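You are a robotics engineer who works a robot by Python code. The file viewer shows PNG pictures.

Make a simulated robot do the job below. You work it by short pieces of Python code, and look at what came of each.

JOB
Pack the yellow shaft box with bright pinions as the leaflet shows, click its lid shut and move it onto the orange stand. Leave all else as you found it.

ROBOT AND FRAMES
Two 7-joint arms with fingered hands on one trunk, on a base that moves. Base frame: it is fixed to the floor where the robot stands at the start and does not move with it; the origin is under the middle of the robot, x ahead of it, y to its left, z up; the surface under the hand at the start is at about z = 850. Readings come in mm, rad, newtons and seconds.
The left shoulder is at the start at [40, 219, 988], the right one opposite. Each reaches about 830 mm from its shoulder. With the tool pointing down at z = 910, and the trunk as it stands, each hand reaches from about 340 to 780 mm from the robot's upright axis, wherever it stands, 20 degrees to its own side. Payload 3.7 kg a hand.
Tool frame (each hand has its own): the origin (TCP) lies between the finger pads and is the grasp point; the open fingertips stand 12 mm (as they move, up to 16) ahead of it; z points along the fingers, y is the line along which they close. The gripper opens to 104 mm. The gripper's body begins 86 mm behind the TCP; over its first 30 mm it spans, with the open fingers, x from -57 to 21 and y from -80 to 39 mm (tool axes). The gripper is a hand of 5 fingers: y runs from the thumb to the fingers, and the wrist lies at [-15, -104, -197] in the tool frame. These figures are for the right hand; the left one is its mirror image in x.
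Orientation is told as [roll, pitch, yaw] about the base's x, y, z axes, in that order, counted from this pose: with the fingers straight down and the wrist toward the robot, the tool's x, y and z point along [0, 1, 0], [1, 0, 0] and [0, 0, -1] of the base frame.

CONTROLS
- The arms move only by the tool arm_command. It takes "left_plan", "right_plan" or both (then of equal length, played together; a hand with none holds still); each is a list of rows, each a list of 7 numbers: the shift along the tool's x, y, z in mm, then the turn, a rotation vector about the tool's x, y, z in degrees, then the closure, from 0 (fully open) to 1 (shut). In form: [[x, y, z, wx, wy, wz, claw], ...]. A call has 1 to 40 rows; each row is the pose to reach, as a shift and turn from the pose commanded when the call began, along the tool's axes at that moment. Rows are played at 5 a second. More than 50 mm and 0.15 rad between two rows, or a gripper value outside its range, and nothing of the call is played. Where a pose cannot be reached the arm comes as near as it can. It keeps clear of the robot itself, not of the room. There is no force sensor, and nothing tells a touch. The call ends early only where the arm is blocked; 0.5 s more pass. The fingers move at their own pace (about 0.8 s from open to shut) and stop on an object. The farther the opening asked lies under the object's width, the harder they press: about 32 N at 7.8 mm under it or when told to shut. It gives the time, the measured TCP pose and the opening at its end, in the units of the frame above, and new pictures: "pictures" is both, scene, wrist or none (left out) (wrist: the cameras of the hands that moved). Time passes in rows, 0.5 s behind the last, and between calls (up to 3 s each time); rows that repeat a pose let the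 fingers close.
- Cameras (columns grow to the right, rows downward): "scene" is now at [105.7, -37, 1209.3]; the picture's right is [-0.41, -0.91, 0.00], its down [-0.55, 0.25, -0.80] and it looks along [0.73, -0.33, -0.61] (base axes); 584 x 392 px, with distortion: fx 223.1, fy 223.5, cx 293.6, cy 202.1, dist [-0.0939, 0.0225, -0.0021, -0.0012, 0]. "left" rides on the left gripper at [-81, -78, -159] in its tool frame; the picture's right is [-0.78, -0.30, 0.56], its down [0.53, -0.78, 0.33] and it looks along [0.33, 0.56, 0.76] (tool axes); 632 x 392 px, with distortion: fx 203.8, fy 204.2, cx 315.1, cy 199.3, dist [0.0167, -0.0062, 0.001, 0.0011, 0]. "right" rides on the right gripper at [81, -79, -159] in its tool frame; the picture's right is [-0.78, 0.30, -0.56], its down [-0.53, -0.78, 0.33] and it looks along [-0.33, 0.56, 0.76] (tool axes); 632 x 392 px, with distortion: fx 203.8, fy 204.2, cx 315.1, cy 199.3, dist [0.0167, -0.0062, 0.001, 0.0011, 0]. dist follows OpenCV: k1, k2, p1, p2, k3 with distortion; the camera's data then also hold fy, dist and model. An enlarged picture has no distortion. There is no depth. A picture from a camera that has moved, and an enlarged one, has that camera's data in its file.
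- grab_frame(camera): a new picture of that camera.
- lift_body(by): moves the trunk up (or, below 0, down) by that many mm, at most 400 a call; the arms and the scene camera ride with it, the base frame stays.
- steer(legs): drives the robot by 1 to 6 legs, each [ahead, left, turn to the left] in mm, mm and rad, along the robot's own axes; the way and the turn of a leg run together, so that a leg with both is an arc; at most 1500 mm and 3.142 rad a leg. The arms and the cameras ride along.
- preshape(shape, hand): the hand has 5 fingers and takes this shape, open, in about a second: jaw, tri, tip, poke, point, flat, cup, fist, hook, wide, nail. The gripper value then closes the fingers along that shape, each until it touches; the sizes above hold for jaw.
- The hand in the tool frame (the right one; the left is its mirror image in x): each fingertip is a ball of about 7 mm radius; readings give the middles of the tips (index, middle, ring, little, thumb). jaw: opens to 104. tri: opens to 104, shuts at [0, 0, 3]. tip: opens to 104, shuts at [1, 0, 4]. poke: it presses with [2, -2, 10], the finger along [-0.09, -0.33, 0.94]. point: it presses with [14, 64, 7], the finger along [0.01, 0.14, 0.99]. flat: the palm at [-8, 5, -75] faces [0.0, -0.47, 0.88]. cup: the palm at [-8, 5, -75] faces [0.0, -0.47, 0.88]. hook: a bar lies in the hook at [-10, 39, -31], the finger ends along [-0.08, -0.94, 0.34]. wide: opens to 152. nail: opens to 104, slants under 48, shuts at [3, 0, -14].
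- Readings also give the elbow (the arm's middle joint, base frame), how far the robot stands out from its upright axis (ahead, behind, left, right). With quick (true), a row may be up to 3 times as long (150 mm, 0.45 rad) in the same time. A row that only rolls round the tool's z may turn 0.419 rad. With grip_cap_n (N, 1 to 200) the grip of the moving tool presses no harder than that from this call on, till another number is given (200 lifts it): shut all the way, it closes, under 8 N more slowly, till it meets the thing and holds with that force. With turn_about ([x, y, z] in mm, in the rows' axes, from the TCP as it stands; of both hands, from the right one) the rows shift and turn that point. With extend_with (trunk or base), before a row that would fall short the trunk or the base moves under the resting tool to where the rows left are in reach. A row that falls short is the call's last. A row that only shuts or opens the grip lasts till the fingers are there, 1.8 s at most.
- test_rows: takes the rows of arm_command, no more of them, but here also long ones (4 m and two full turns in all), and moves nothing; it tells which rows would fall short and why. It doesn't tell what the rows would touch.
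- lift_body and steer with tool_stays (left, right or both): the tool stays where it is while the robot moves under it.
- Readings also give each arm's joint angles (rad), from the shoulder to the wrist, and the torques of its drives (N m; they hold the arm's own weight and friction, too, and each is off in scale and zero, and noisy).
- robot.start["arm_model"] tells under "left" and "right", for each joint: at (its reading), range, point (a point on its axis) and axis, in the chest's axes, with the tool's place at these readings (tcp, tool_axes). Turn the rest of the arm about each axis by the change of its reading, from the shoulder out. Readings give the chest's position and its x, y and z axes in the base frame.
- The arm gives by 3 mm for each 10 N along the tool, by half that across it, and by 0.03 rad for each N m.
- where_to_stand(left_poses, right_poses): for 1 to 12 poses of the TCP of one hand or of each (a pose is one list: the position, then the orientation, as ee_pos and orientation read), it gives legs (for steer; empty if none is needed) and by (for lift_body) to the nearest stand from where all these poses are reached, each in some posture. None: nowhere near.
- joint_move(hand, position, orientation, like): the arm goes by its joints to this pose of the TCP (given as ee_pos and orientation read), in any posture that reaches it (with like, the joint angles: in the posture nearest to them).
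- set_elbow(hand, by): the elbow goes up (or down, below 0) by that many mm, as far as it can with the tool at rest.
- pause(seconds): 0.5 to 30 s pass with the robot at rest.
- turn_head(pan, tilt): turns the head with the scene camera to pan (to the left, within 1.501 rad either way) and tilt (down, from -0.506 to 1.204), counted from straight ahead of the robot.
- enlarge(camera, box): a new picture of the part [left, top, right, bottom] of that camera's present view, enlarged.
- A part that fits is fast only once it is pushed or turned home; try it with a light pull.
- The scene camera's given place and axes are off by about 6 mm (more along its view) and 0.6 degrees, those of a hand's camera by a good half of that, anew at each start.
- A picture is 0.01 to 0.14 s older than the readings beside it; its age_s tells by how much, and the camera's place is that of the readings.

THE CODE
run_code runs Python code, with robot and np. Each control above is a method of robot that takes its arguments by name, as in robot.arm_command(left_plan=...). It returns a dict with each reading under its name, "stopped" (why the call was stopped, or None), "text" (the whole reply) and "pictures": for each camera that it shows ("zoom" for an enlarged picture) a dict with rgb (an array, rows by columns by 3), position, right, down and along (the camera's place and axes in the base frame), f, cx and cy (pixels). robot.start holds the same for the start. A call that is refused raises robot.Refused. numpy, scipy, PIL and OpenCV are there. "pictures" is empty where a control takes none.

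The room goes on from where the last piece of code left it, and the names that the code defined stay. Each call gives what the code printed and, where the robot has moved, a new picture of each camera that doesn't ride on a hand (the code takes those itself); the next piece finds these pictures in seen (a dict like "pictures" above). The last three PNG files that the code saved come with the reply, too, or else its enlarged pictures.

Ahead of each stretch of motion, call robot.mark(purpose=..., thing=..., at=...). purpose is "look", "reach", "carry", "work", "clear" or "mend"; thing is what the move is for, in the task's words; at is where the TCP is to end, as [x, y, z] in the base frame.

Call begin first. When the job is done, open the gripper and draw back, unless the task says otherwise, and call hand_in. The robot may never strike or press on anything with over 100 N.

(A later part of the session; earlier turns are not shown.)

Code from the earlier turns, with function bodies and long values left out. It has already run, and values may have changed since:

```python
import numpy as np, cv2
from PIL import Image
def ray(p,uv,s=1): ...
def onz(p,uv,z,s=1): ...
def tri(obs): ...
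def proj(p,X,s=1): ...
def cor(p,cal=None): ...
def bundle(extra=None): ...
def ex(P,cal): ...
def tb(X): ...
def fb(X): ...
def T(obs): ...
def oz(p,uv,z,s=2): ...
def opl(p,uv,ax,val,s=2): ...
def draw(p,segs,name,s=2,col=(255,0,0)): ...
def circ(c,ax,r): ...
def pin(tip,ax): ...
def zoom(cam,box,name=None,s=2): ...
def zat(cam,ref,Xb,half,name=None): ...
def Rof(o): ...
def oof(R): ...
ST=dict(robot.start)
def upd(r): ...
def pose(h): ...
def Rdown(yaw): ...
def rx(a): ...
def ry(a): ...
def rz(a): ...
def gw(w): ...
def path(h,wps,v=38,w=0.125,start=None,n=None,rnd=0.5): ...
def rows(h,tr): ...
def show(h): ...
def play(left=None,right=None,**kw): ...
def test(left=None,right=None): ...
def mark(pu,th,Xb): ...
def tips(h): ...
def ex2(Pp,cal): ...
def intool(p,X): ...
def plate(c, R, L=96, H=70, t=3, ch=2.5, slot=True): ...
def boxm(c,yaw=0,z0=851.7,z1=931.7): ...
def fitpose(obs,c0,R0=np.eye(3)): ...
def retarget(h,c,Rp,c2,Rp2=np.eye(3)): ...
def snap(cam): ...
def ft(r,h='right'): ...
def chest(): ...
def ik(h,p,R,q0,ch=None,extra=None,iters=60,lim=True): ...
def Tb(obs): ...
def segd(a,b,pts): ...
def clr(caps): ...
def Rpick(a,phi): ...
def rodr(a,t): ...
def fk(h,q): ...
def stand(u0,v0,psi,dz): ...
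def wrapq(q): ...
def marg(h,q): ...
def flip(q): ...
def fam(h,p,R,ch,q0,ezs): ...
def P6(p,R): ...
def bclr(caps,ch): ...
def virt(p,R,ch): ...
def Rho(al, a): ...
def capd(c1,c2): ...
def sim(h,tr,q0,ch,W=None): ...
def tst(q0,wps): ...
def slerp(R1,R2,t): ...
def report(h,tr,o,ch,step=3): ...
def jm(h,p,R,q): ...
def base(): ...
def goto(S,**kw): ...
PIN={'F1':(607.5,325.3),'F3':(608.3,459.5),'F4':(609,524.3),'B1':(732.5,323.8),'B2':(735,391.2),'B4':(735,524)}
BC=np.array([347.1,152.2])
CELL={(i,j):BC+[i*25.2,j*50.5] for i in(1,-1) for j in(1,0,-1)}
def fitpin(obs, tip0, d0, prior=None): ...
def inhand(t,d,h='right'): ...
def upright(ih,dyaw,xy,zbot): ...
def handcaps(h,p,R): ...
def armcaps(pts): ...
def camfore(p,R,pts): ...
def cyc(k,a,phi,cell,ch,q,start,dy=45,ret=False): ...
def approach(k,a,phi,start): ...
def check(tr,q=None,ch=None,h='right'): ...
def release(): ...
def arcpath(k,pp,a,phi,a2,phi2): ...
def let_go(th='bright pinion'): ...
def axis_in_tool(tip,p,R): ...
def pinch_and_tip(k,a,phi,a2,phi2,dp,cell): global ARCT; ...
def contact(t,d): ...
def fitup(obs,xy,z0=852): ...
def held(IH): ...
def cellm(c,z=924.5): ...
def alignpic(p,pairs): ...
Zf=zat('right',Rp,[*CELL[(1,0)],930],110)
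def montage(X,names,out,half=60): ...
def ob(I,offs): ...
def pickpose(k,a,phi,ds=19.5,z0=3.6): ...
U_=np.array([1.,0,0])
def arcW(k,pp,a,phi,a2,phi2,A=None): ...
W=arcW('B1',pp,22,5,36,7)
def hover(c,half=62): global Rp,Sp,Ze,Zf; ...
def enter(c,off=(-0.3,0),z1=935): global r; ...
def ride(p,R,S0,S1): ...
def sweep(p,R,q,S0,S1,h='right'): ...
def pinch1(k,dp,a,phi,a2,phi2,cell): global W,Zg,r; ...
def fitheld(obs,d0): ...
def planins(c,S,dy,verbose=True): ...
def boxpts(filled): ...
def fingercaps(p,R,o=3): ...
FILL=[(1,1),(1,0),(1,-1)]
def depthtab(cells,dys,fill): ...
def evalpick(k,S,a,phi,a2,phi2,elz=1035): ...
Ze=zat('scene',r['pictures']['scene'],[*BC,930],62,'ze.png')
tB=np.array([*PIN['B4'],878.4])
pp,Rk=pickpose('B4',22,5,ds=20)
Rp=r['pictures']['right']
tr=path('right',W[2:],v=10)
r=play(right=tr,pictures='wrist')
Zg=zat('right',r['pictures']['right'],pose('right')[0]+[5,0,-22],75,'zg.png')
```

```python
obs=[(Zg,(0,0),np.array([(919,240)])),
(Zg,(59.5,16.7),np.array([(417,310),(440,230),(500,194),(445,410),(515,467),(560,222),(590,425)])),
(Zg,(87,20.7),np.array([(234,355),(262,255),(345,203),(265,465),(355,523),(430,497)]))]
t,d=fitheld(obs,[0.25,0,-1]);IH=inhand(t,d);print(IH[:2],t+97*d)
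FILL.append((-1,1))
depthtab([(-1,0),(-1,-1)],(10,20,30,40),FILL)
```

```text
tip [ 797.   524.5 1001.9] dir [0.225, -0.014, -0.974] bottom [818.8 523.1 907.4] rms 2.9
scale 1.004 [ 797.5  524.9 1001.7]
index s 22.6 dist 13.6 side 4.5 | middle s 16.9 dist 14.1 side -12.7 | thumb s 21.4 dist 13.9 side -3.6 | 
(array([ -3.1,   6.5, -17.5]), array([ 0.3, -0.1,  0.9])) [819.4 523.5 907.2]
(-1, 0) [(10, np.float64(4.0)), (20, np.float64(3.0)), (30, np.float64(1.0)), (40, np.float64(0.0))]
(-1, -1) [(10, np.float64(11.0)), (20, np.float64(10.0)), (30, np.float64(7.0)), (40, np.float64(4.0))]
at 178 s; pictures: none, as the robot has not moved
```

```python
p,R=pose('right');q0=np.array(ST['right_joint angles'])
pl,Rl=np.array([785,512,1000.]),Rpick(21,6)
trl=path('right',[(pl,Rl,None)],v=14);ql=check(trl)
def planins(c,S,dy,st=None,q=None):
    p_,R_=st or pose('right')
    p1,R1=ride(p_,R_,base(),S);pa,Ra_=upright(IH,dy,CELL[c],942)
    tr=path('right',[([520,(p1[1]+pa[1])/2,1040],slerp(R1,Ra_,0.6),None),(pa+[0,0,24]+[45,-5,0],slerp(R1,Ra_,0.95),None),(pa+[0,0,15],Ra_,None),(pa,Ra_,None)],start=(p1,R1,1.0),v=34)
    print(c,np.round(S),dy,np.round(p1),end=' ');q=check(tr+path('right',[(pa-[0,0,87],Ra_,None)],start=tr[-1]),ST['right_joint angles'] if q is None else q,stand(*S,59));print('   ',np.round(q,2).tolist());return tr
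for S in [(-15,180,15),(-20,140,14),(-10,110,12),(-25,110,15)]:
    for dy in (30,38): planins((-1,-1),S,dy,(pl,Rl),ql)
sweep(pl,Rl,ql,base(),(-20,140,14))
```

```text
n 4 arm 37@3 hand 42@0 err 0.000 marg 0.71 q4min 0.74 elz 1066-1082 tops 55 cf 20 body 434
(-1, -1) [-15 180  15] 30 [ 751.   41. 1000.] n 19 arm 187@0 hand 95@0 err 0.000 marg 0.16 q4min 0.82 elz 1037-1078 tops 89 cf 13 body 142
    [1.33, 1.38, -1.05, 2.35, 2.14, -1.06, -0.97]
(-1, -1) [-15 180  15] 38 [ 751.   41. 1000.] n 19 arm 187@0 hand 95@0 err 0.000 marg 0.23 q4min 0.81 elz 1031-1078 tops 89 cf 4 body 139
    [1.3, 1.33, -1.02, 2.28, 2.21, -1.15, -1.12]
(-1, -1) [-20 140  14] 30 [ 743.  -12. 1000.] n 19 arm 196@0 hand 102@0 err 0.000 marg 0.20 q4min 0.81 elz 1026-1078 tops 94 cf 15 body 149
    [1.35, 1.18, -1.07, 2.32, 2.0, -1.06, -0.81]
(-1, -1) [-20 140  14] 38 [ 743.  -12. 1000.] n 19 arm 196@0 hand 102@0 err 0.000 marg 0.27 q4min 0.81 elz 1019-1078 tops 94 cf 7 body 155
    [1.32, 1.14, -1.04, 2.25, 2.09, -1.14, -0.98]
(-1, -1) [-10 110  12] 30 [ 748.  -69. 1000.] n 20 arm 195@0 hand 97@0 err 0.000 marg 0.20 q4min 0.81 elz 1022-1078 tops 94 cf 18 body 124
    [1.39, 1.02, -1.11, 2.31, 1.89, -1.04, -0.68]
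(-1, -1) [-10 110  12] 38 [ 748.  -69. 1000.] n 20 arm 194@0 hand 97@0 err 0.000 marg 0.28 q4min 0.81 elz 1015-1078 tops 89 cf 10 body 147
    [1.36, 0.98, -1.08, 2.24, 2.0, -1.12, -0.87]
(-1, -1) [-25 110  15] 30 [ 741.  -29. 1000.] n 19 arm 197@0 hand 104@0 err 0.000 marg 0.22 q4min 0.81 elz 1024-1078 tops 93 cf 17 body 136
    [1.37, 1.09, -1.09, 2.3, 1.92, -1.04, -0.72]
(-1, -1) [-25 110  15] 38 [ 741.  -29. 1000.] n 19 arm 197@0 hand 104@0 err 0.000 marg 0.29 q4min 0.81 elz 1017-1078 tops 93 cf 10 body 160
    [1.34, 1.05, -1.06, 2.22, 2.02, -1.12, -0.9]
[([785.0, 512.0, 1000.0], 35, 50, 62), ([788.0, 425.0, 1000.0], 87, 46, 64), ([787.0, 338.0, 1000.0], 117, 46, 66), ([782.0, 250.0, 1000.0], 129, 50, 85), ([773.0, 163.0, 1000.0], 145, 59, 113), ([760.0, 75.0, 1000.0], 165, 71, 100), ([743.0, -12.0, 1000.0], 188, 88, 97)]
at 178 s; pictures: none, as the robot has not moved
```

```python
mark('carry','bright pinion',[*CELL[(-1,-1)],935])
r=play(right=trl);print(ft(r))
r=goto((-10,150,14));print(ft(r))
tr=planins((-1,-1),base(),33)
if r['right_grip_width']>7:
    r=play(right=tr,pictures='both');print(ft(r));hover((-1,-1))
```

```text
right pos [ 785.2  513.2 1001.4] x [-0.934, 0.041, -0.354] z [0.356, 0.099, -0.929] w 10.5 elbow [ 513.6  210.5 1083.1] q [1.66, 0.64, -1.18, 0.76, 1.61, -1.17, -0.92]
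   err [0.2 1.2 1.4] [ 0.1  0.1 -0.2]
(10.5, [[8.6, 15.7, 4.4], [-9.2, 9.3, 3.2], [-0.2, -9.6, 2.0]])
leg [-115.6 -148. ] -0.429 -> [ -7.7 148.5  13.8] None 181.1
(8.8, [[8.6, 15.7, 4.4], [-9.2, 9.3, 3.2], [-0.3, -10.3, 3.2]])
(-1, -1) [ -8. 149.  14.] 33 [ 753.   -0. 1000.] n 19 arm 187@0 hand 93@0 err 0.000 marg 0.18 q4min 0.84 elz 1025-1076 tops 87 cf 14 body 143
    [1.33, 1.21, -1.04, 2.33, 2.06, -1.08, -0.88]
right pos [ 326.5   98.2 1021.3] x [-0.833, -0.451, -0.322] z [0.21, 0.28, -0.937] w 8.8 elbow [ 297.1 -291.3 1055.6] q [1.54, 1.12, -0.94, 2.23, 2.22, -1.24, -0.75]
   err [ 0.1 -1.4  0.6] [ 0.3  0.1 -0.1]
(8.8, [[7.7, 16.1, 5.6], [-7.3, 9.9, 2.7], [-0.3, -10.3, 3.2]])
[ 322.1  100.2 1039.6] [-0.  0. -1.] [321.9 100.7 942.6] cell [321.9 101.7]
at 185 s; pictures: scene, ze.png, zf.png
```

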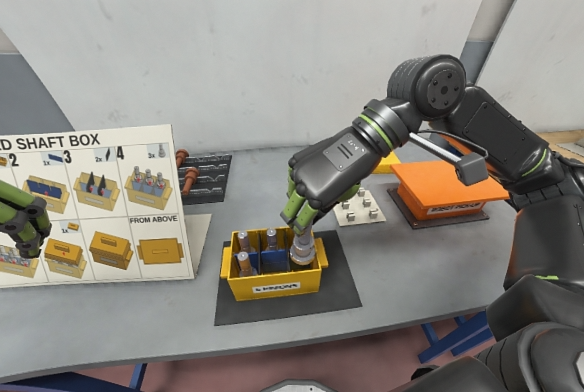

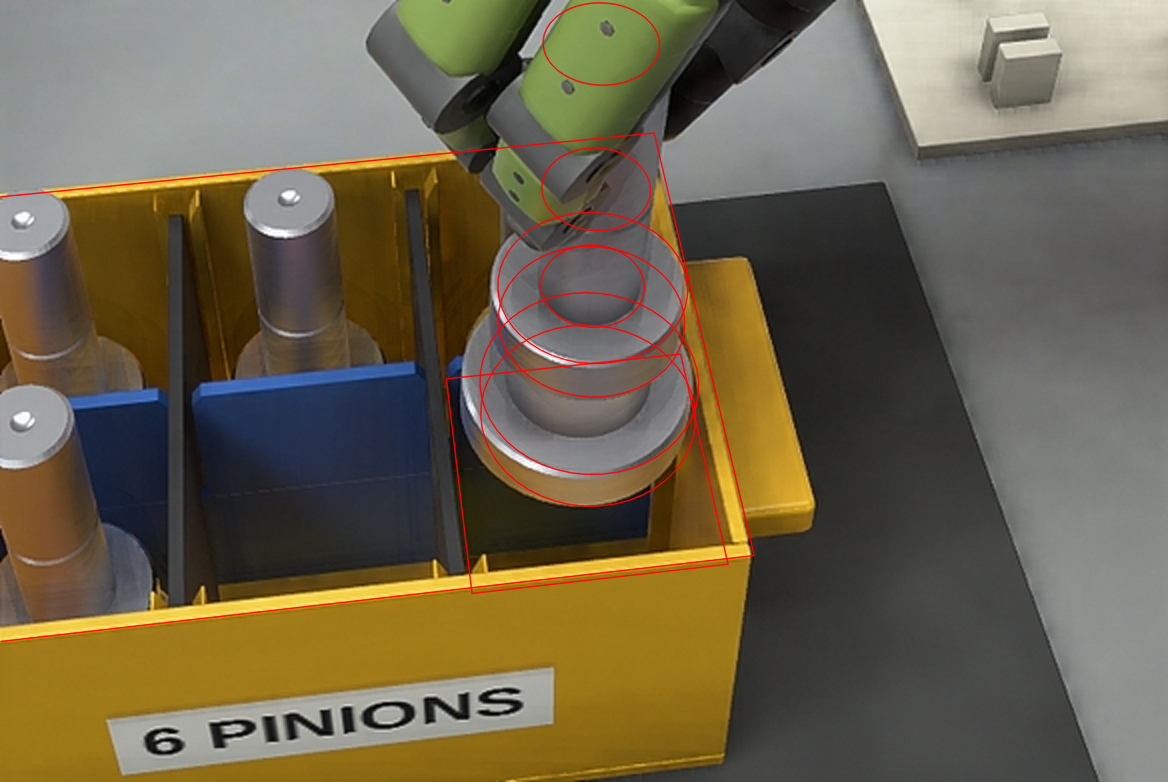

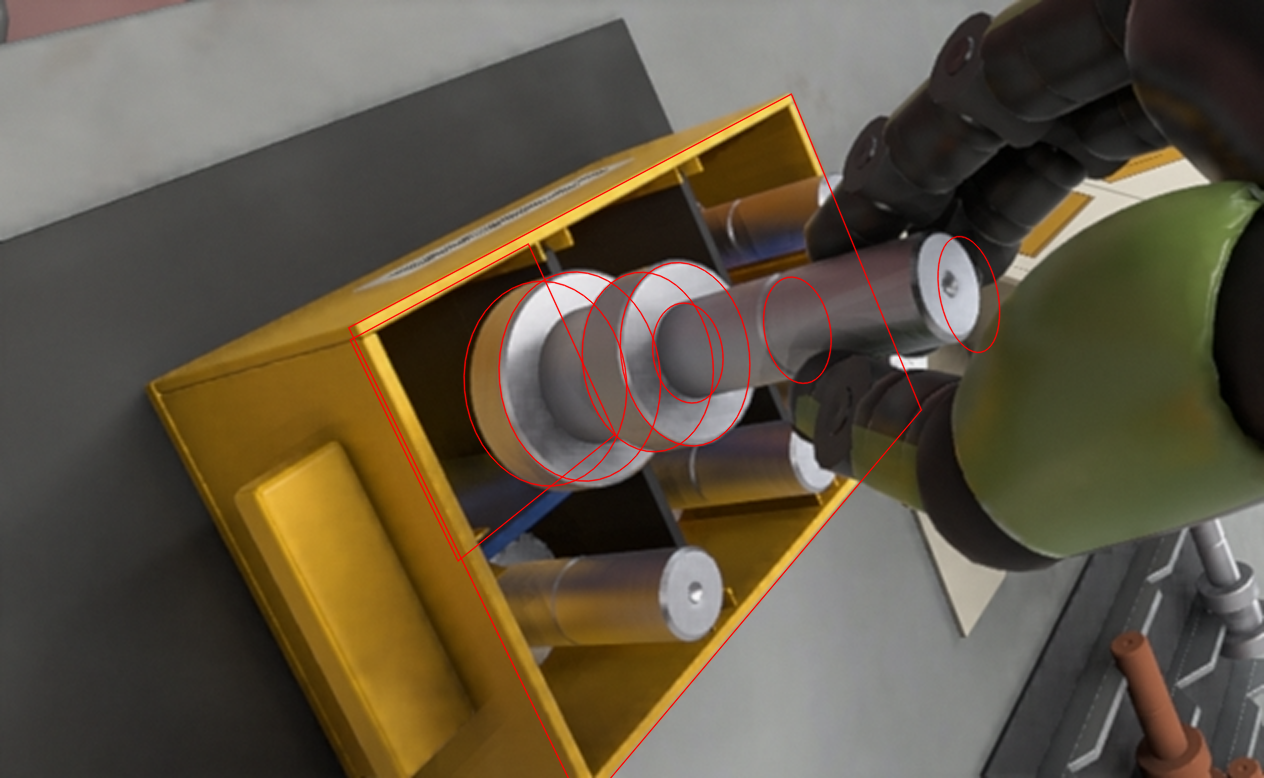

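```python
t,d=held(IH)
obs=[(Zf,(87,20.7),np.array([(501,375),(515,308),(570,270),(530,448),(603,486),(645,460)])),
(Zf,(59.5,16.7),np.array([(619,340),(635,285),(678,261),(645,412),(700,444),(742,415)])),
(Zf,(0,0),np.array([(951,285)])),
(Ze,(87,20.7),np.array([(461,385),(490,445),(575,476),(655,455),(692,385)])),
(Ze,(59.5,16.7),np.array([(491,285),(520,343),(590,364),(655,342),(686,280)]))]
t3,d3=fitpin(obs,t,d)
b3=t3+97*d3
if np.linalg.norm(b3[:2]-CELL[(-1,-1)])<4:
    IH=inhand(t3-[0.5,0.7,0],d3);enter((-1,-1),off=(0.7,0))
```

```text
tip [ 320.    98.8 1039.2] dir [0.034, 0.045, -0.998] bottom [323.3 103.2 942.4] rms 2.9
[ 329.   100.9 1013.9]
right pos [328.7 101.  988.2] x [-0.842, -0.468, -0.268] z [0.177, 0.23, -0.957] w 8.4 elbow [ 300.6 -285.4 1044.4] q [1.48, 1.11, -0.99, 2.24, 2.15, -1.24, -0.75]
   err [-0.4  0.1 -0.7] [-0.5  0.   0.1]
(8.4, [[7.7, 16.1, 5.6], [-7.3, 9.9, 2.7], [-0.3, -10.3, 3.2]])
[ 322.2  101.9 1006.3] [-0. -0. -1.] [322.1 101.1 909.3]
at 186 s; pictures: scene, ze.png, zf.png
```

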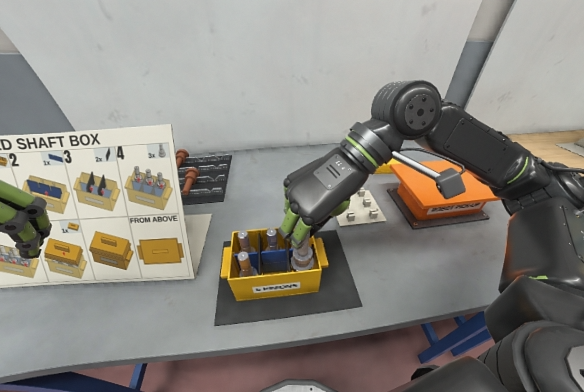

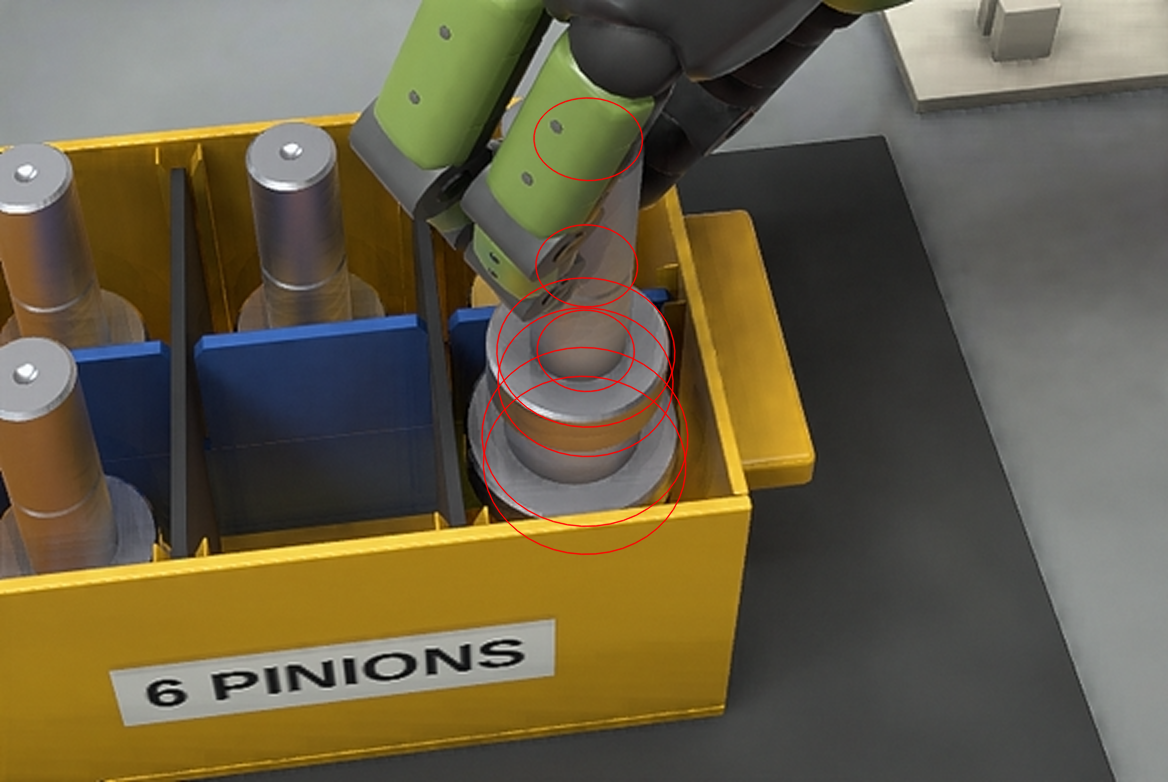

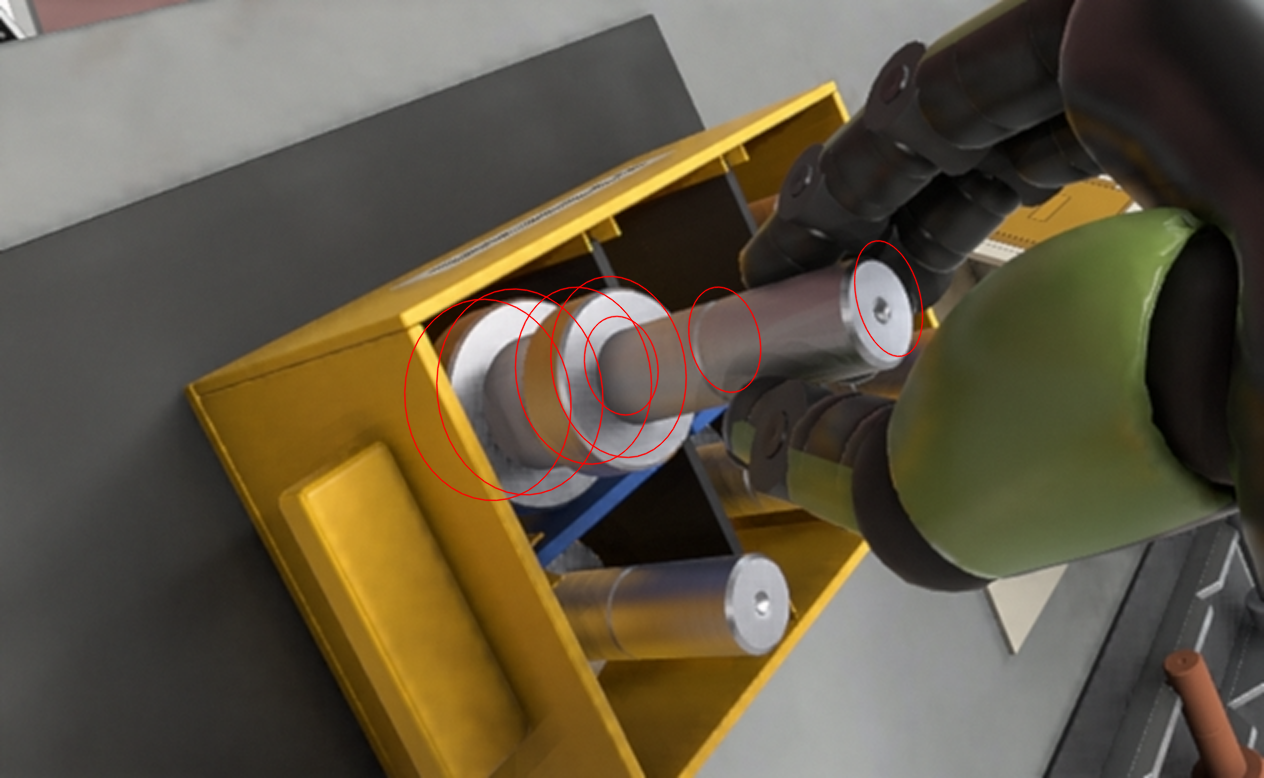

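```python
p,R=pose('right')
r=play(right=path('right',[([p[0],p[1],935.5],R,None)],v=17),pictures='scene');print(ft(r))
zat('scene',r['pictures']['scene'],[*CELL[(-1,-1)],930],45,'ze.png')
SF4=(28,332,38);chS=stand(*SF4,59)
for a,phi in [(13,3),(16,2),(16,0)]:
    pp,Rk=pickpose('F4',a,phi,ds=19.5)
    preS=pp+[22,-2,46];RS=Rpick(a-6,phi+2)
    pre,Rpre=ride(preS,RS,SF4,base());print(a,phi,pre)
    tr0=release();tr1=path('right',[([400,85,1000],slerp(tr0[-1][1],Rpre,0.35),gw(30)),(pre,Rpre,gw(30))],start=tr0[-1],v=38)
    q=check(tr0+tr1);sweep(pre,Rpre,q,base(),SF4)
    tr2=path('right',[(pp+[3,0,16],Rk,None),(pp,Rk,None)],start=(preS,RS,gw(30)),v=15)+path('right',arcW('F4',pp,a,phi,a+4,phi+4),start=(pp,Rk,1),v=10)
    q2=check(tr2,q,chS)
```

```text
right pos [329.5 101.5 936. ] x [-0.842, -0.467, -0.271] z [0.179, 0.232, -0.956] w 9.6 elbow [ 286.6 -298.7 1026.7] q [1.34, 1.16, -1.03, 2.3, 2.05, -1.14, -0.83]
   err [0.9 0.5 0.5] [ 0.1 -0.1 -0.1]
(9.6, [[7.7, 16.1, 5.6], [-8.6, 10.8, 4.5], [0.7, -10.1, 2.2]])
13 3 [645.1  61.5 928.1]
n 15 arm 239@14 hand 170@14 err 0.000 marg 0.22 q4min 1.31 elz 1026-1049 tops 63 cf 24 body 148
[([645.0, 62.0, 928.0], 240, 170, 64), ([656.0, 138.0, 928.0], 222, 160, 48), ([663.0, 215.0, 928.0], 197, 151, 61), ([667.0, 292.0, 928.0], 143, 90, 77), ([667.0, 369.0, 928.0], 105, 43, 50), ([665.0, 445.0, 928.0], 75, 37, 40), ([659.0, 520.0, 928.0], 53, 36, 41)]
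n 20 arm 43@19 hand 20@4 err 0.000 marg 0.87 q4min 1.27 elz 1019-1058 tops 29 cf 36 body 320
16 2 [645.   61.7 928.1]
n 15 arm 247@14 hand 173@14 err 0.000 marg 0.22 q4min 1.35 elz 1026-1050 tops 64 cf 24 body 148
[([645.0, 62.0, 928.0], 248, 174, 65), ([655.0, 138.0, 928.0], 230, 164, 49), ([663.0, 215.0, 928.0], 188, 145, 61), ([667.0, 292.0, 928.0], 133, 84, 78), ([667.0, 369.0, 928.0], 94, 37, 50), ([665.0, 445.0, 928.0], 67, 32, 40), ([659.0, 520.0, 928.0], 47, 30, 42)]
n 20 arm 38@19 hand 17@5 err 0.000 marg 0.88 q4min 1.31 elz 1020-1058 tops 29 cf 37 body 313
16 0 [645.   61.8 928.1]
n 15 arm 244@14 hand 172@14 err 0.000 marg 0.22 q4min 1.33 elz 1026-1050 tops 65 cf 24 body 148
[([645.0, 62.0, 928.0], 245, 172, 66), ([655.0, 138.0, 928.0], 228, 163, 51), ([663.0, 215.0, 928.0], 183, 140, 66), ([667.0, 292.0, 928.0], 129, 79, 78), ([667.0, 369.0, 928.0], 92, 34, 51), ([665.0, 445.0, 928.0], 64, 31, 43), ([659.0, 520.0, 928.0], 44, 29, 44)]
n 20 arm 35@19 hand 18@6 err 0.000 marg 0.84 q4min 1.29 elz 1023-1061 tops 31 cf 36 body 315
at 187 s; pictures: scene, ze.png
```

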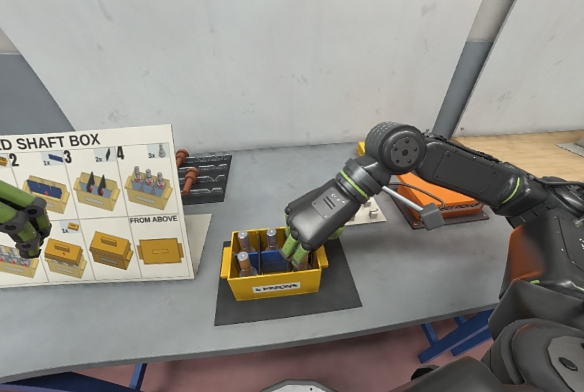

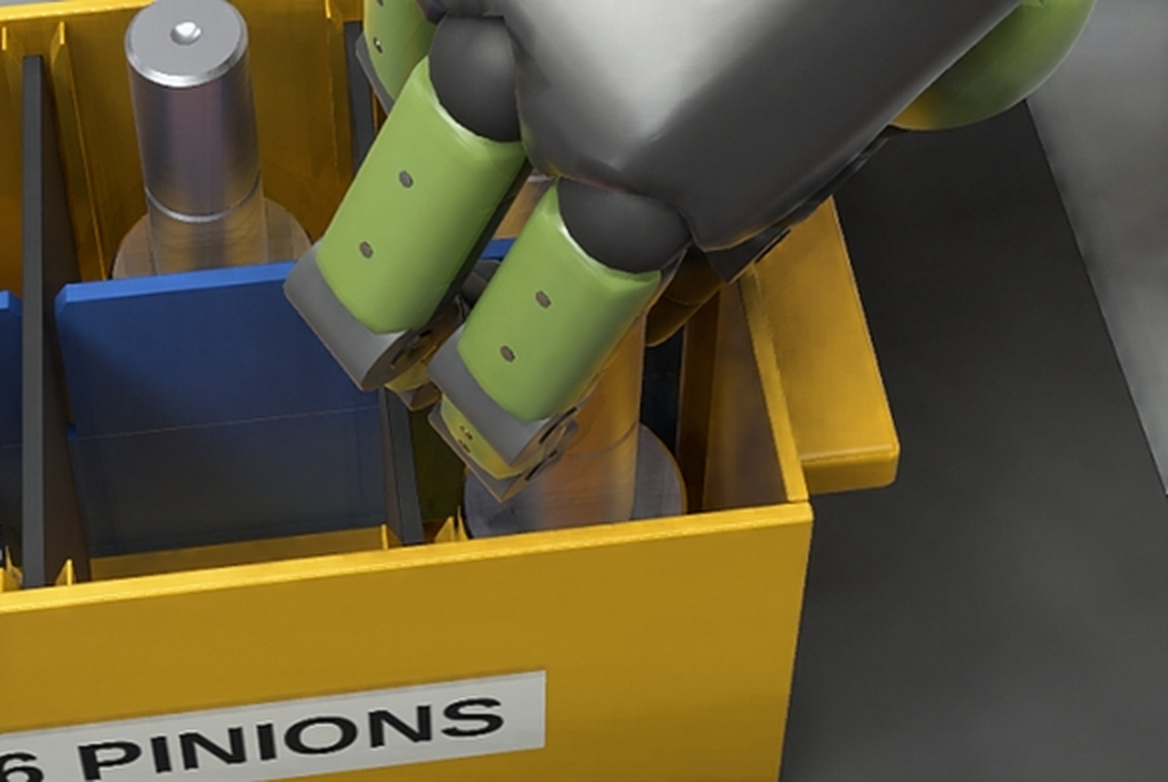

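```python
a,phi=15,2
pp,Rk=pickpose('F4',a,phi,ds=19.5)
preS=pp+[24,-2,46];RS=Rpick(a-6,phi+2)
pre,Rpre=ride(preS,RS,SF4,base())
tr0=release();mark('clear','bright pinion',tr0[-1][0])
r=play(right=tr0)
mark('reach','bright pinion',pp)
r=play(right=path('right',[([400,85,1000],slerp(tr0[-1][1],Rpre,0.35),gw(30)),(pre,Rpre,gw(30))],v=38),pictures='scene')
Ze=zat('scene',r['pictures']['scene'],[*BC,930],62,'ze.png')
r=goto(SF4);show('right')
Rp=snap('right');Image.fromarray(Rp['rgb']).resize((1264,784),Image.LANCZOS).save('r0.png')
tB=np.array([*PIN['F4'],878.4])
Zg=zat('right',Rp,tB+[30,0,10],75);draw(Zg,pin(tB,U_)+[[x] for x in tips('right')[[0,1,4]]],'zg.png')
```

```text
right pos [328.9 100.9 972.4] x [-0.841, -0.469, -0.269] z [0.177, 0.231, -0.957] w 24.5 elbow [ 299.4 -290.5 1040.3] q [1.43, 1.13, -1.0, 2.27, 2.12, -1.2, -0.78]
   err [-0.6 -0.6  0.6] [-0.1  0.1  0.1]
right pos [647.1  61.7 926.9] x [-0.894, 0.419, -0.157] z [0.174, 0.002, -0.985] w 30.8 elbow [ 355.9 -212.4 1039.4] q [1.49, 0.82, -1.21, 1.34, 1.61, -1.13, -0.48]
   err [ 0.3  0.9 -1.2] [ 0.2 -0.2 -0.2]
leg [113.  150.5] 0.423 -> [ 28.7 329.4  37.9] None 194.3
right pos [661.9 521.5 926.9] x [-0.988, 0.016, -0.155] z [0.156, 0.071, -0.985] w 30.9 elbow [ 512.2  152.2 1038.6] q [1.49, 0.82, -1.21, 1.34, 1.61, -1.14, -0.48]
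at 194 s; pictures: scene, ze.png, r0.png, zg.png
```

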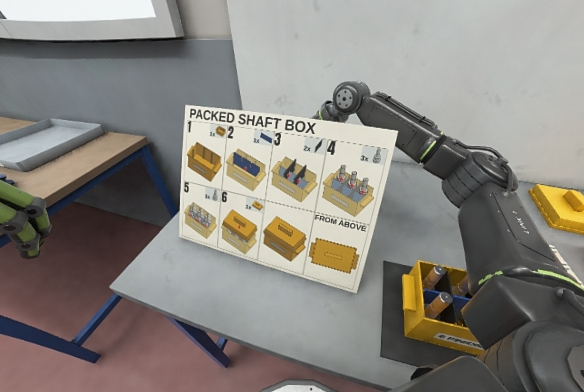

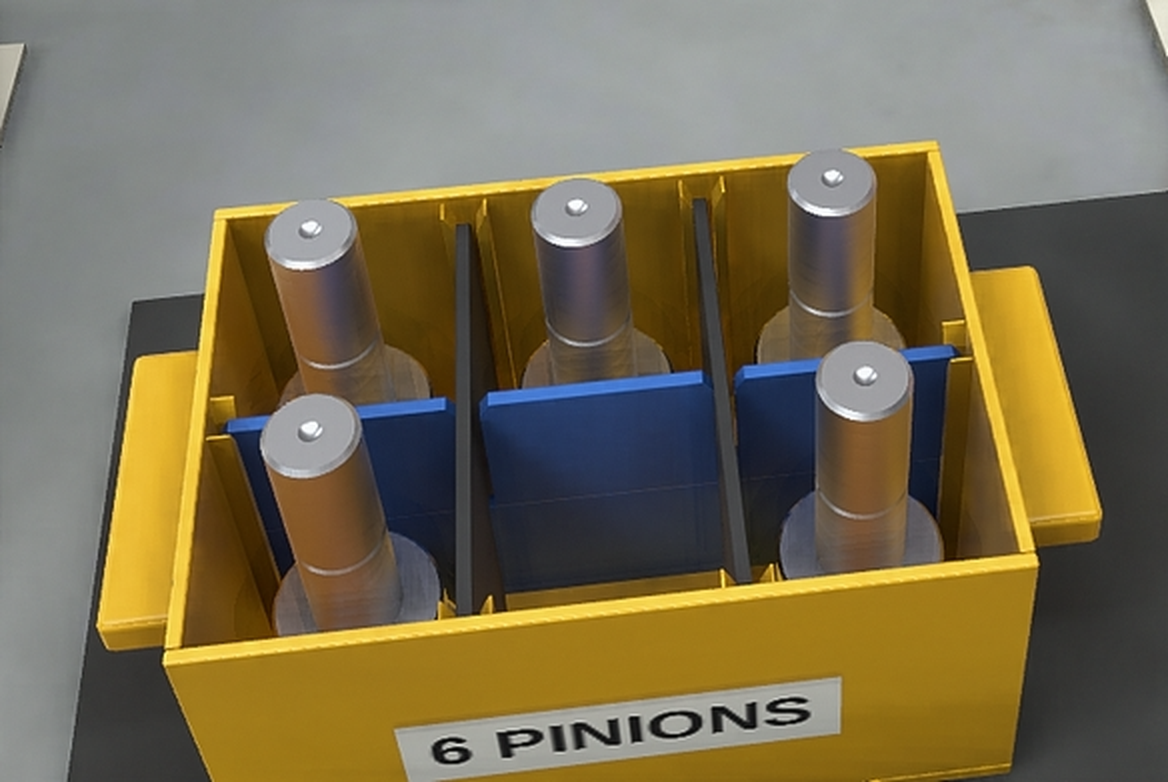

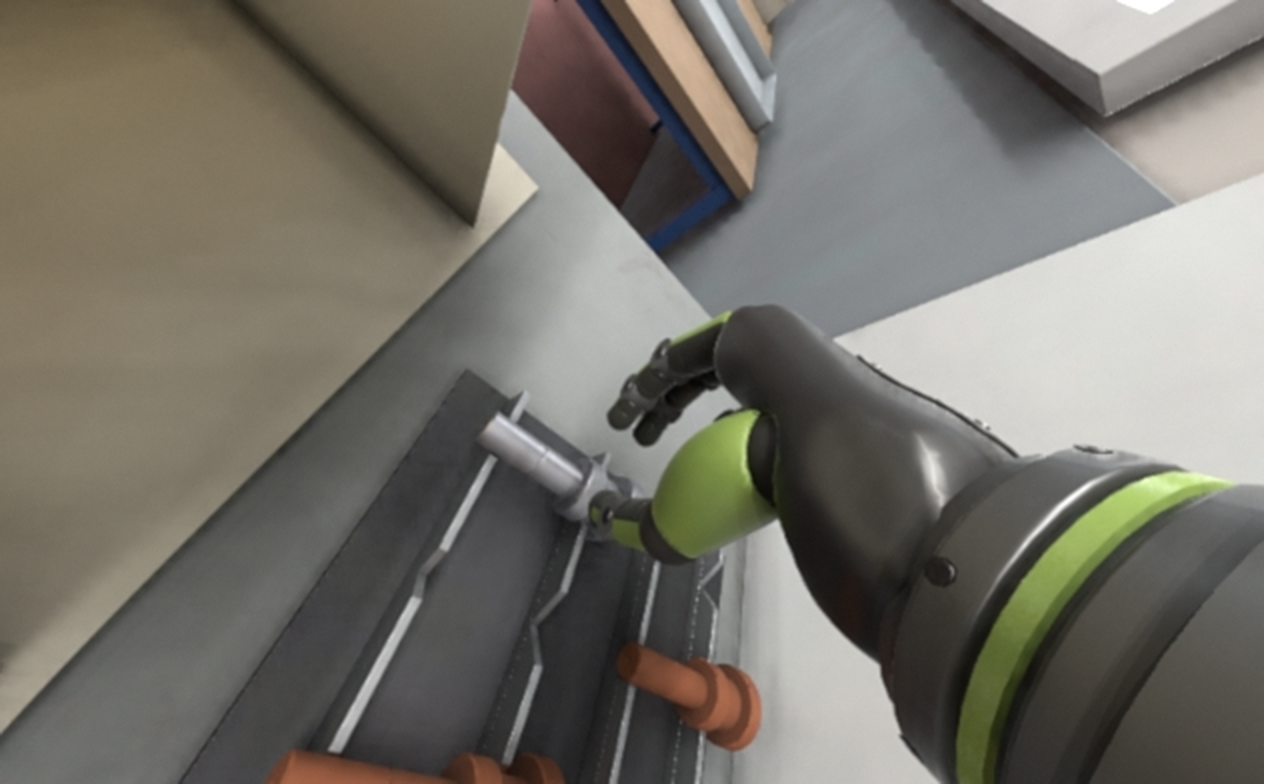

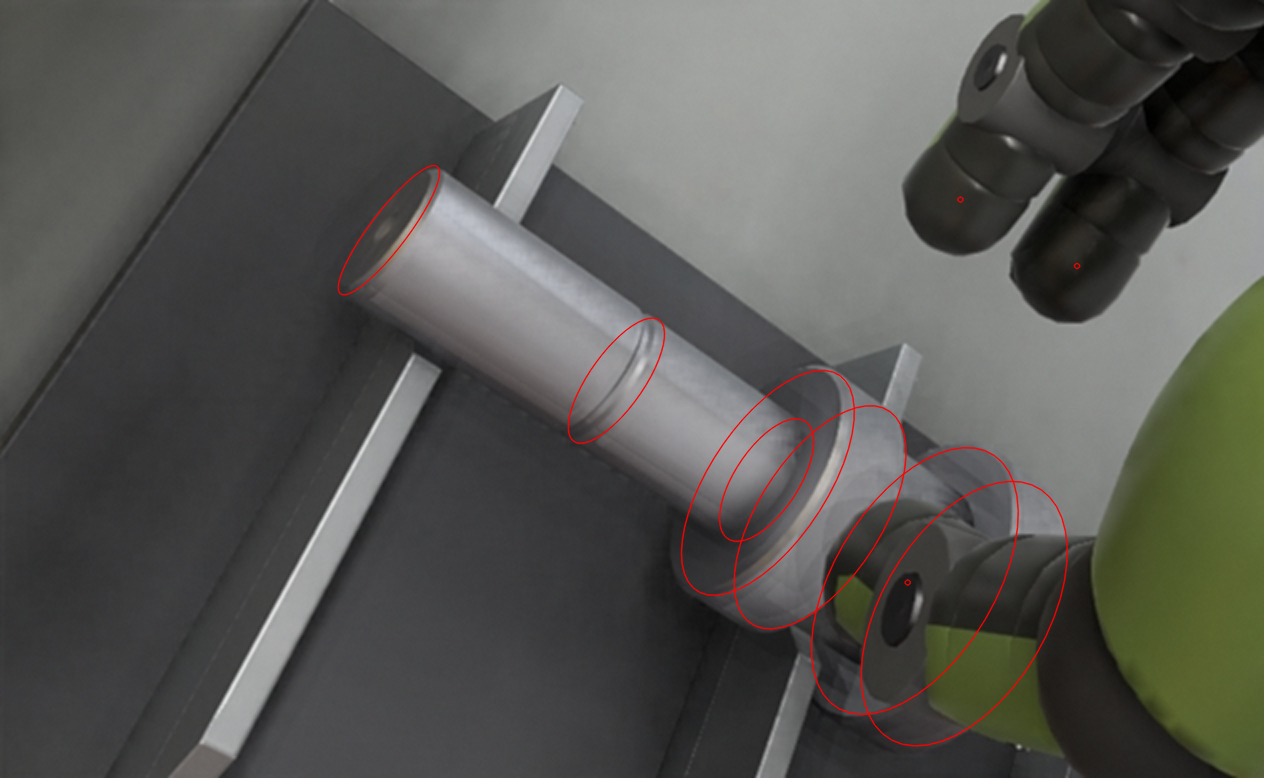

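```python
print(oz(Zg,(387,231),878.4),oz(Zg,(441,370),877.5),oz(Zg,(522,221),877.5))
PIN['F4']=tuple(oz(Zg,(387,231),878.4)[:2]);tB=np.array([*PIN['F4'],878.4])
ub=oz(Zg,(522,221),877.5)[0]
pp,Rk=pickpose('F4',15,2,ds=ub+16.5-618.4);pp[1]-=1.1;pp[2]-=0.6;print(pp)
tr=path('right',[(pp+[2,0,17],Rk,gw(28)),(pp,Rk,gw(27))],v=15);check(tr)
r=play(right=tr,pictures='wrist');Rp=r['pictures']['right']
Zg=zat('right',Rp,tB+[30,0,10],75);draw(Zg,pin(tB,U_)+[[x] for x in tips('right')[[0,1,4]]],'zg.png')
contact(tB,U_);print(tips('right')[[0,1,4]])
```

```text
[608.5 522.1 878.4] [622.3 511.7 877.5] [622.6 533.8 877.5]
[638.2 520.9 881.5]
n 6 arm 40@3 hand 18@5 err 0.000 marg 0.88 q4min 1.36 elz 1023-1036 tops 32 cf 39 body 314
right pos [638.8 521.4 882.3] x [-0.965, 0.011, -0.261] z [0.261, 0.036, -0.965] w 28.3 elbow [ 506.9  133.5 1019.2] q [1.41, 0.87, -1.26, 1.55, 1.42, -1.03, -0.34]
   err [0.6 0.4 0.8] [ 0.2 -0.1 -0.1]
index s 22.6 dist 18.9 side 2.2 | middle s 39.7 dist 20.6 side -1.2 | thumb s 31.3 dist 21.9 side -0.9 | 
[[631.1 541.  876.9]
 [648.2 542.7 880.4]
 [639.8 500.2 878.5]]
at 196 s; pictures: scene, zg.png
```

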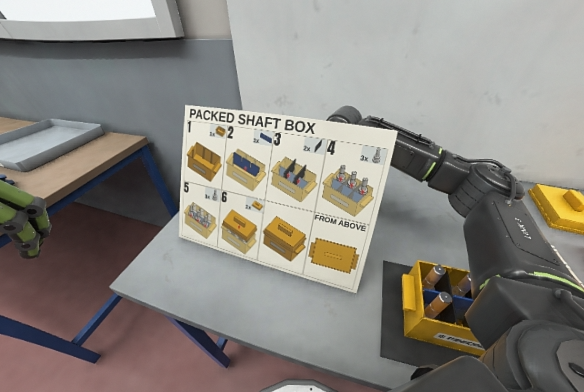

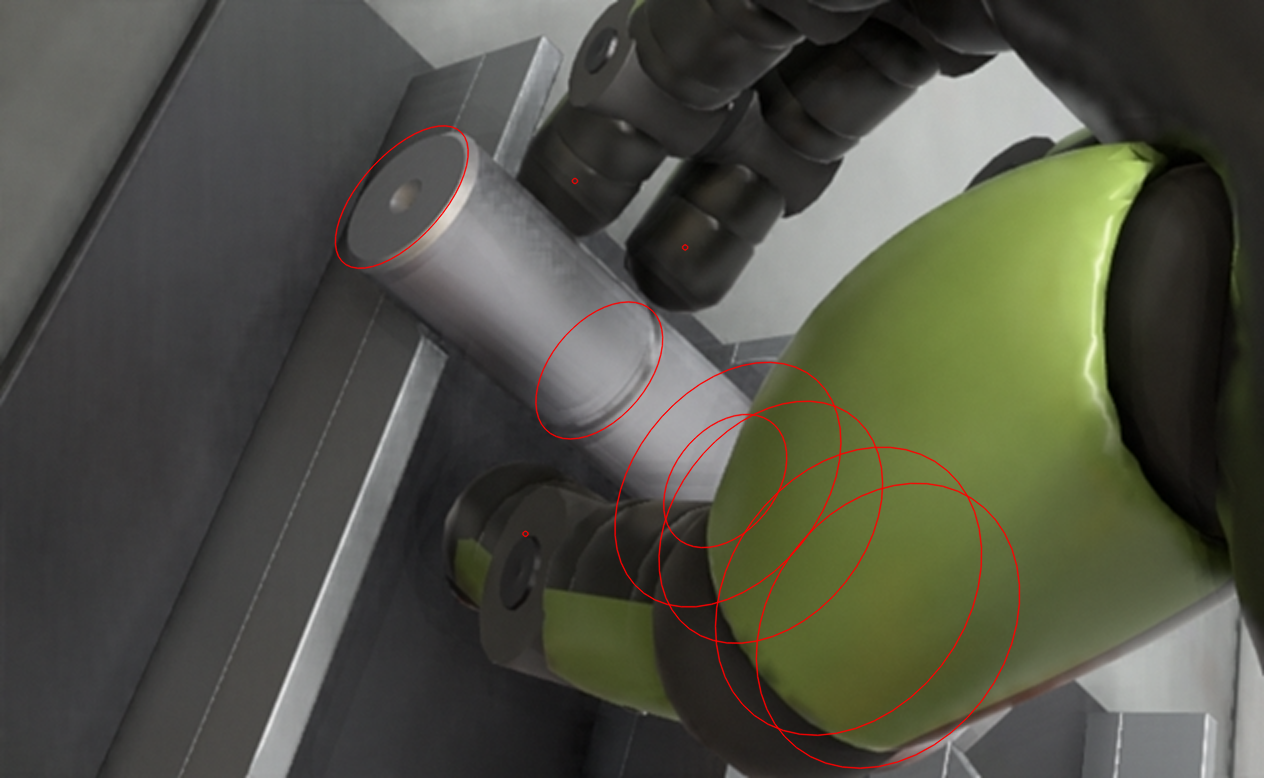

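```python
pinch1('F4',[-0.5,-0.5,-0.9],15,2,19,6,(-1,0))
```

```text
right pos [637.6 521.6 880.8] x [-0.965, 0.011, -0.261] z [0.261, 0.035, -0.965] w 11.6 elbow [ 507.2  133.9 1020.3] q [1.41, 0.88, -1.26, 1.56, 1.42, -1.03, -0.33]
   err [-0.6  0.7 -0.6] [-0.1  0.  -0. ]
(11.6, [[9.2, 13.1, 5.1], [-8.8, 14.6, 4.3], [0.3, -13.4, 3.6]])
right pos [651.6 519.8 909.9] x [-0.964, 0.016, -0.265] z [0.266, 0.063, -0.962] w 11.3 elbow [ 507.5  135.5 1027.3] q [1.45, 0.87, -1.23, 1.51, 1.46, -1.06, -0.38]
   err [ 2.  -1.8  0.1] [-0.3  0.2  0.1]
(11.3, [[8.7, 10.8, 3.7], [-7.9, 15.5, 3.1], [1.0, -12.5, 1.9]])
at 199 s; pictures: scene, zg0.png, zg.png
```

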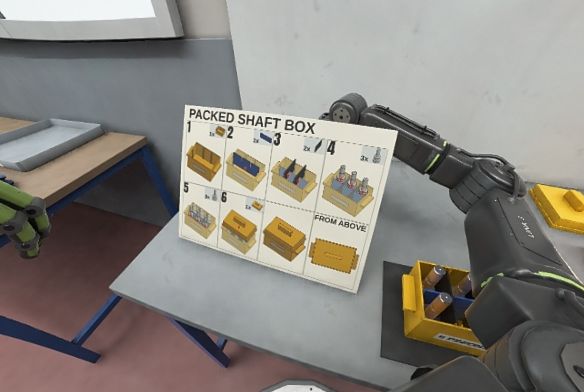

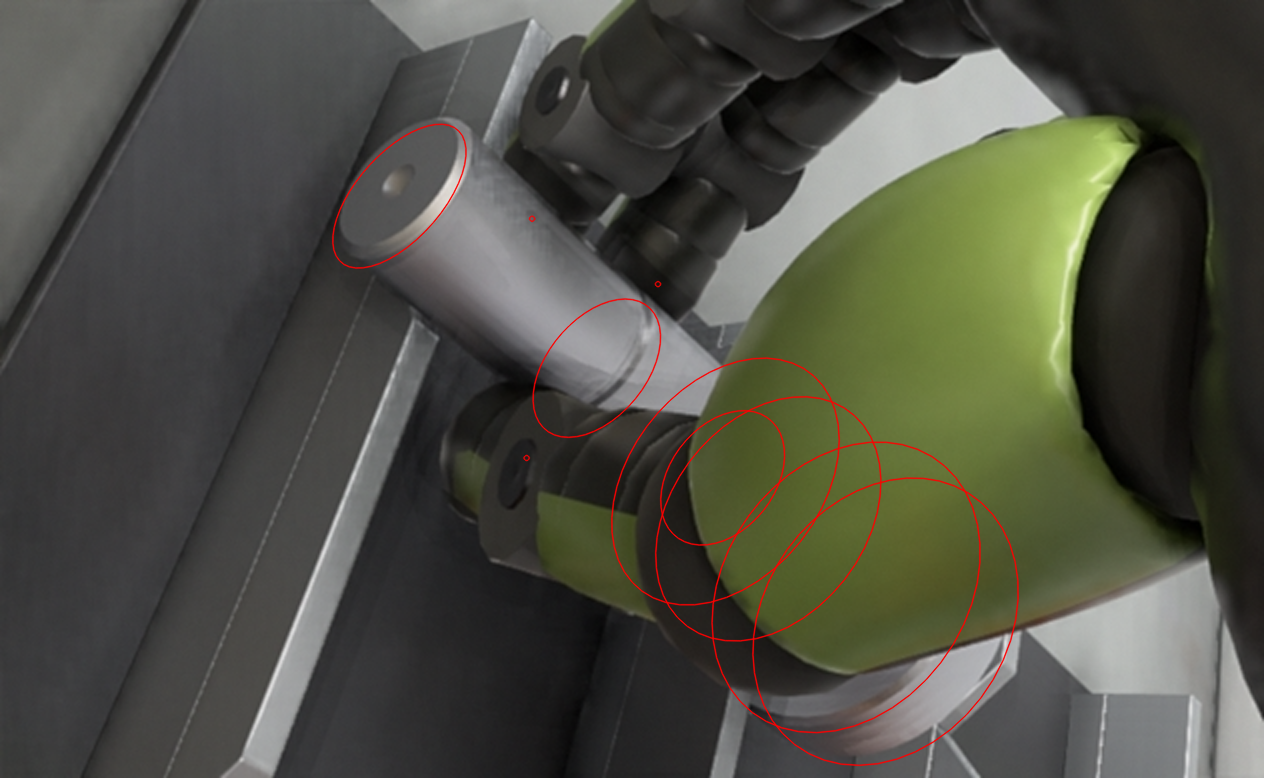

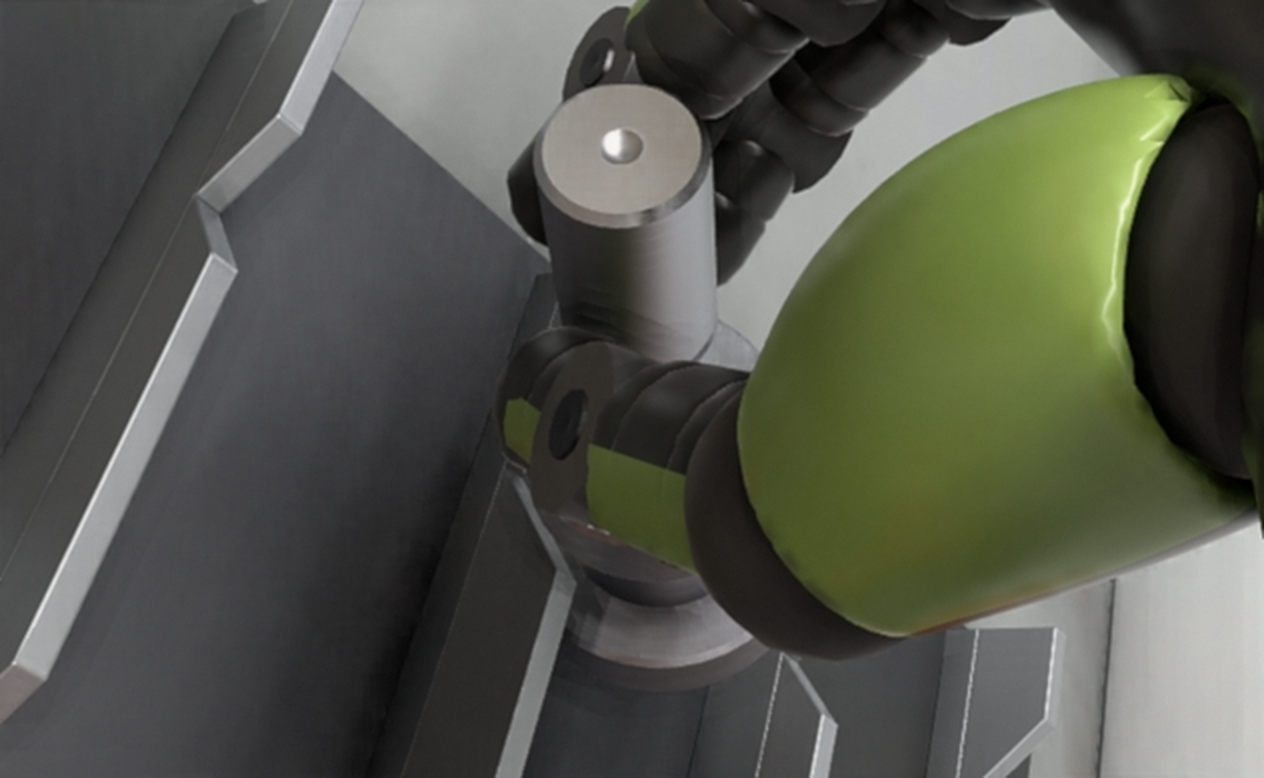

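```python
pp0=W[0][0]-[1,0,13]
W2=[(pp0+[29,0,40],Rpick(10,4),None),(pp0+[47,0,46.5],Rpick(5,5),None)]
tr=path('right',W2,v=9);check(tr+path('right',[(pp0+[54,0,104],Rpick(5,6),None)],start=tr[-1]))
r=play(right=tr,pictures='wrist');print(ft(r))
Zg=zat('right',r['pictures']['right'],pose('right')[0]+[8,0,-15],75,'zg.png')
```

```text
n 10 arm 45@0 hand 29@0 err 0.000 marg 0.71 q4min 1.02 elz 1029-1064 tops 36 cf 28 body 329
right pos [684.3 521.5 926.7] x [-0.996, 0.007, -0.092] z [0.093, 0.09, -0.992] w 11.4 elbow [ 506.8  171.3 1033.6] q [1.48, 0.76, -1.15, 1.15, 1.68, -1.19, -0.61]
   err [-0.3 -0.1 -0.6] [ 0.2 -0.3  0.1]
(11.4, [[8.0, 7.9, 3.0], [-9.6, 15.2, 3.8], [0.8, -11.3, 2.1]])
at 201 s; pictures: scene, zg.png
```

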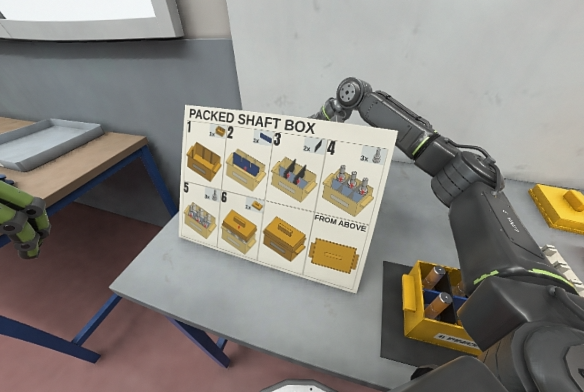

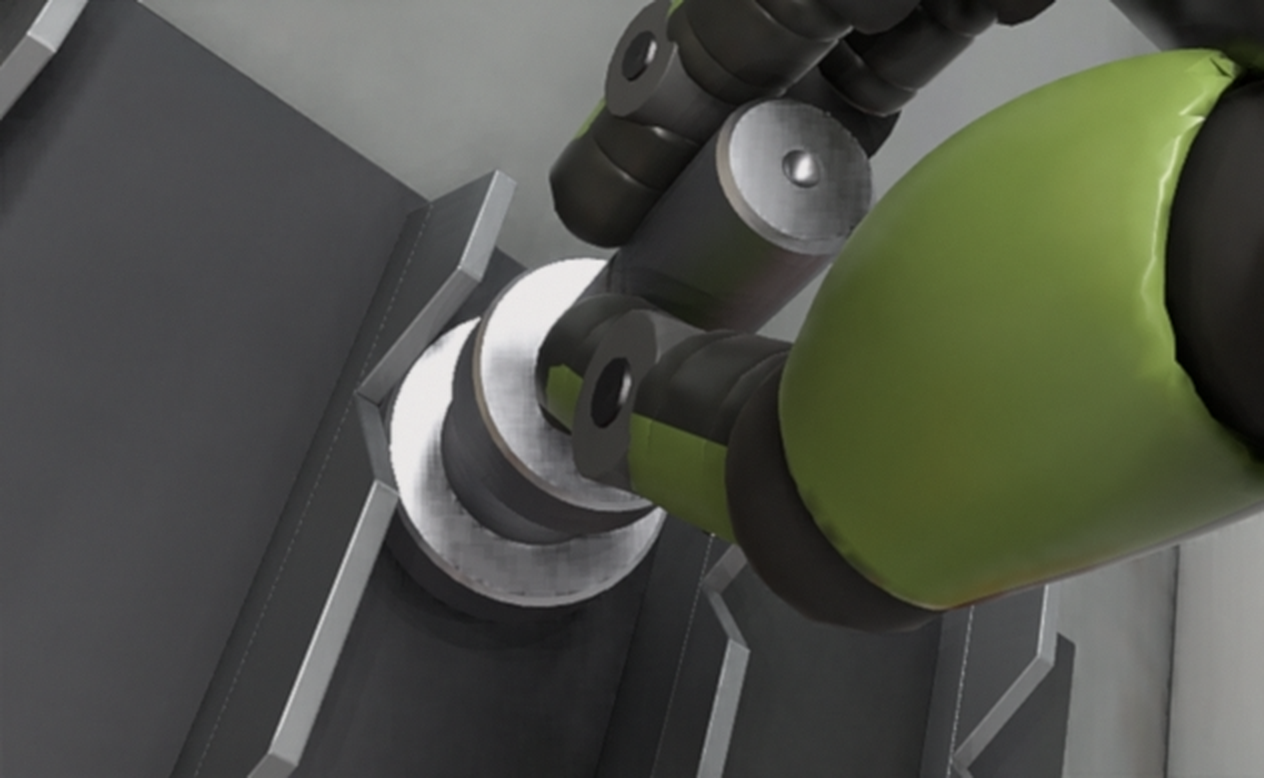

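```python
obs=[(Zg,(0,0),np.array([(801,168)])),
(Zg,(59.5,16.7),np.array([(476,370),(500,295),(580,258),(515,455),(620,510)])),
(Zg,(87,20.7),np.array([(390,445),(415,365),(470,321),(430,550),(545,607),(630,572),(663,515)]))]
t,d=fitpin(obs,[672,522,948],[0.47,0,-0.88]);contact(t,d)
b=t+97*d;n=np.array([d[2],0,-d[0]]);n/=np.linalg.norm(n);piv=b+20.7*n;print('low rim',piv)
draw(Zg,pin(t,d),'zg.png')
```

```text
tip [678.9 524.2 952.1] dir [0.342, 0.001, -0.94] bottom [712.1 524.3 861. ] rms 2.6
index s 25.9 dist 13.1 side 12.0 | middle s 30.6 dist 13.7 side -4.8 | thumb s 28.5 dist 14.7 side 4.8 | 
low rim [692.6 524.3 853.9]
at 201 s; pictures: zg.png
```

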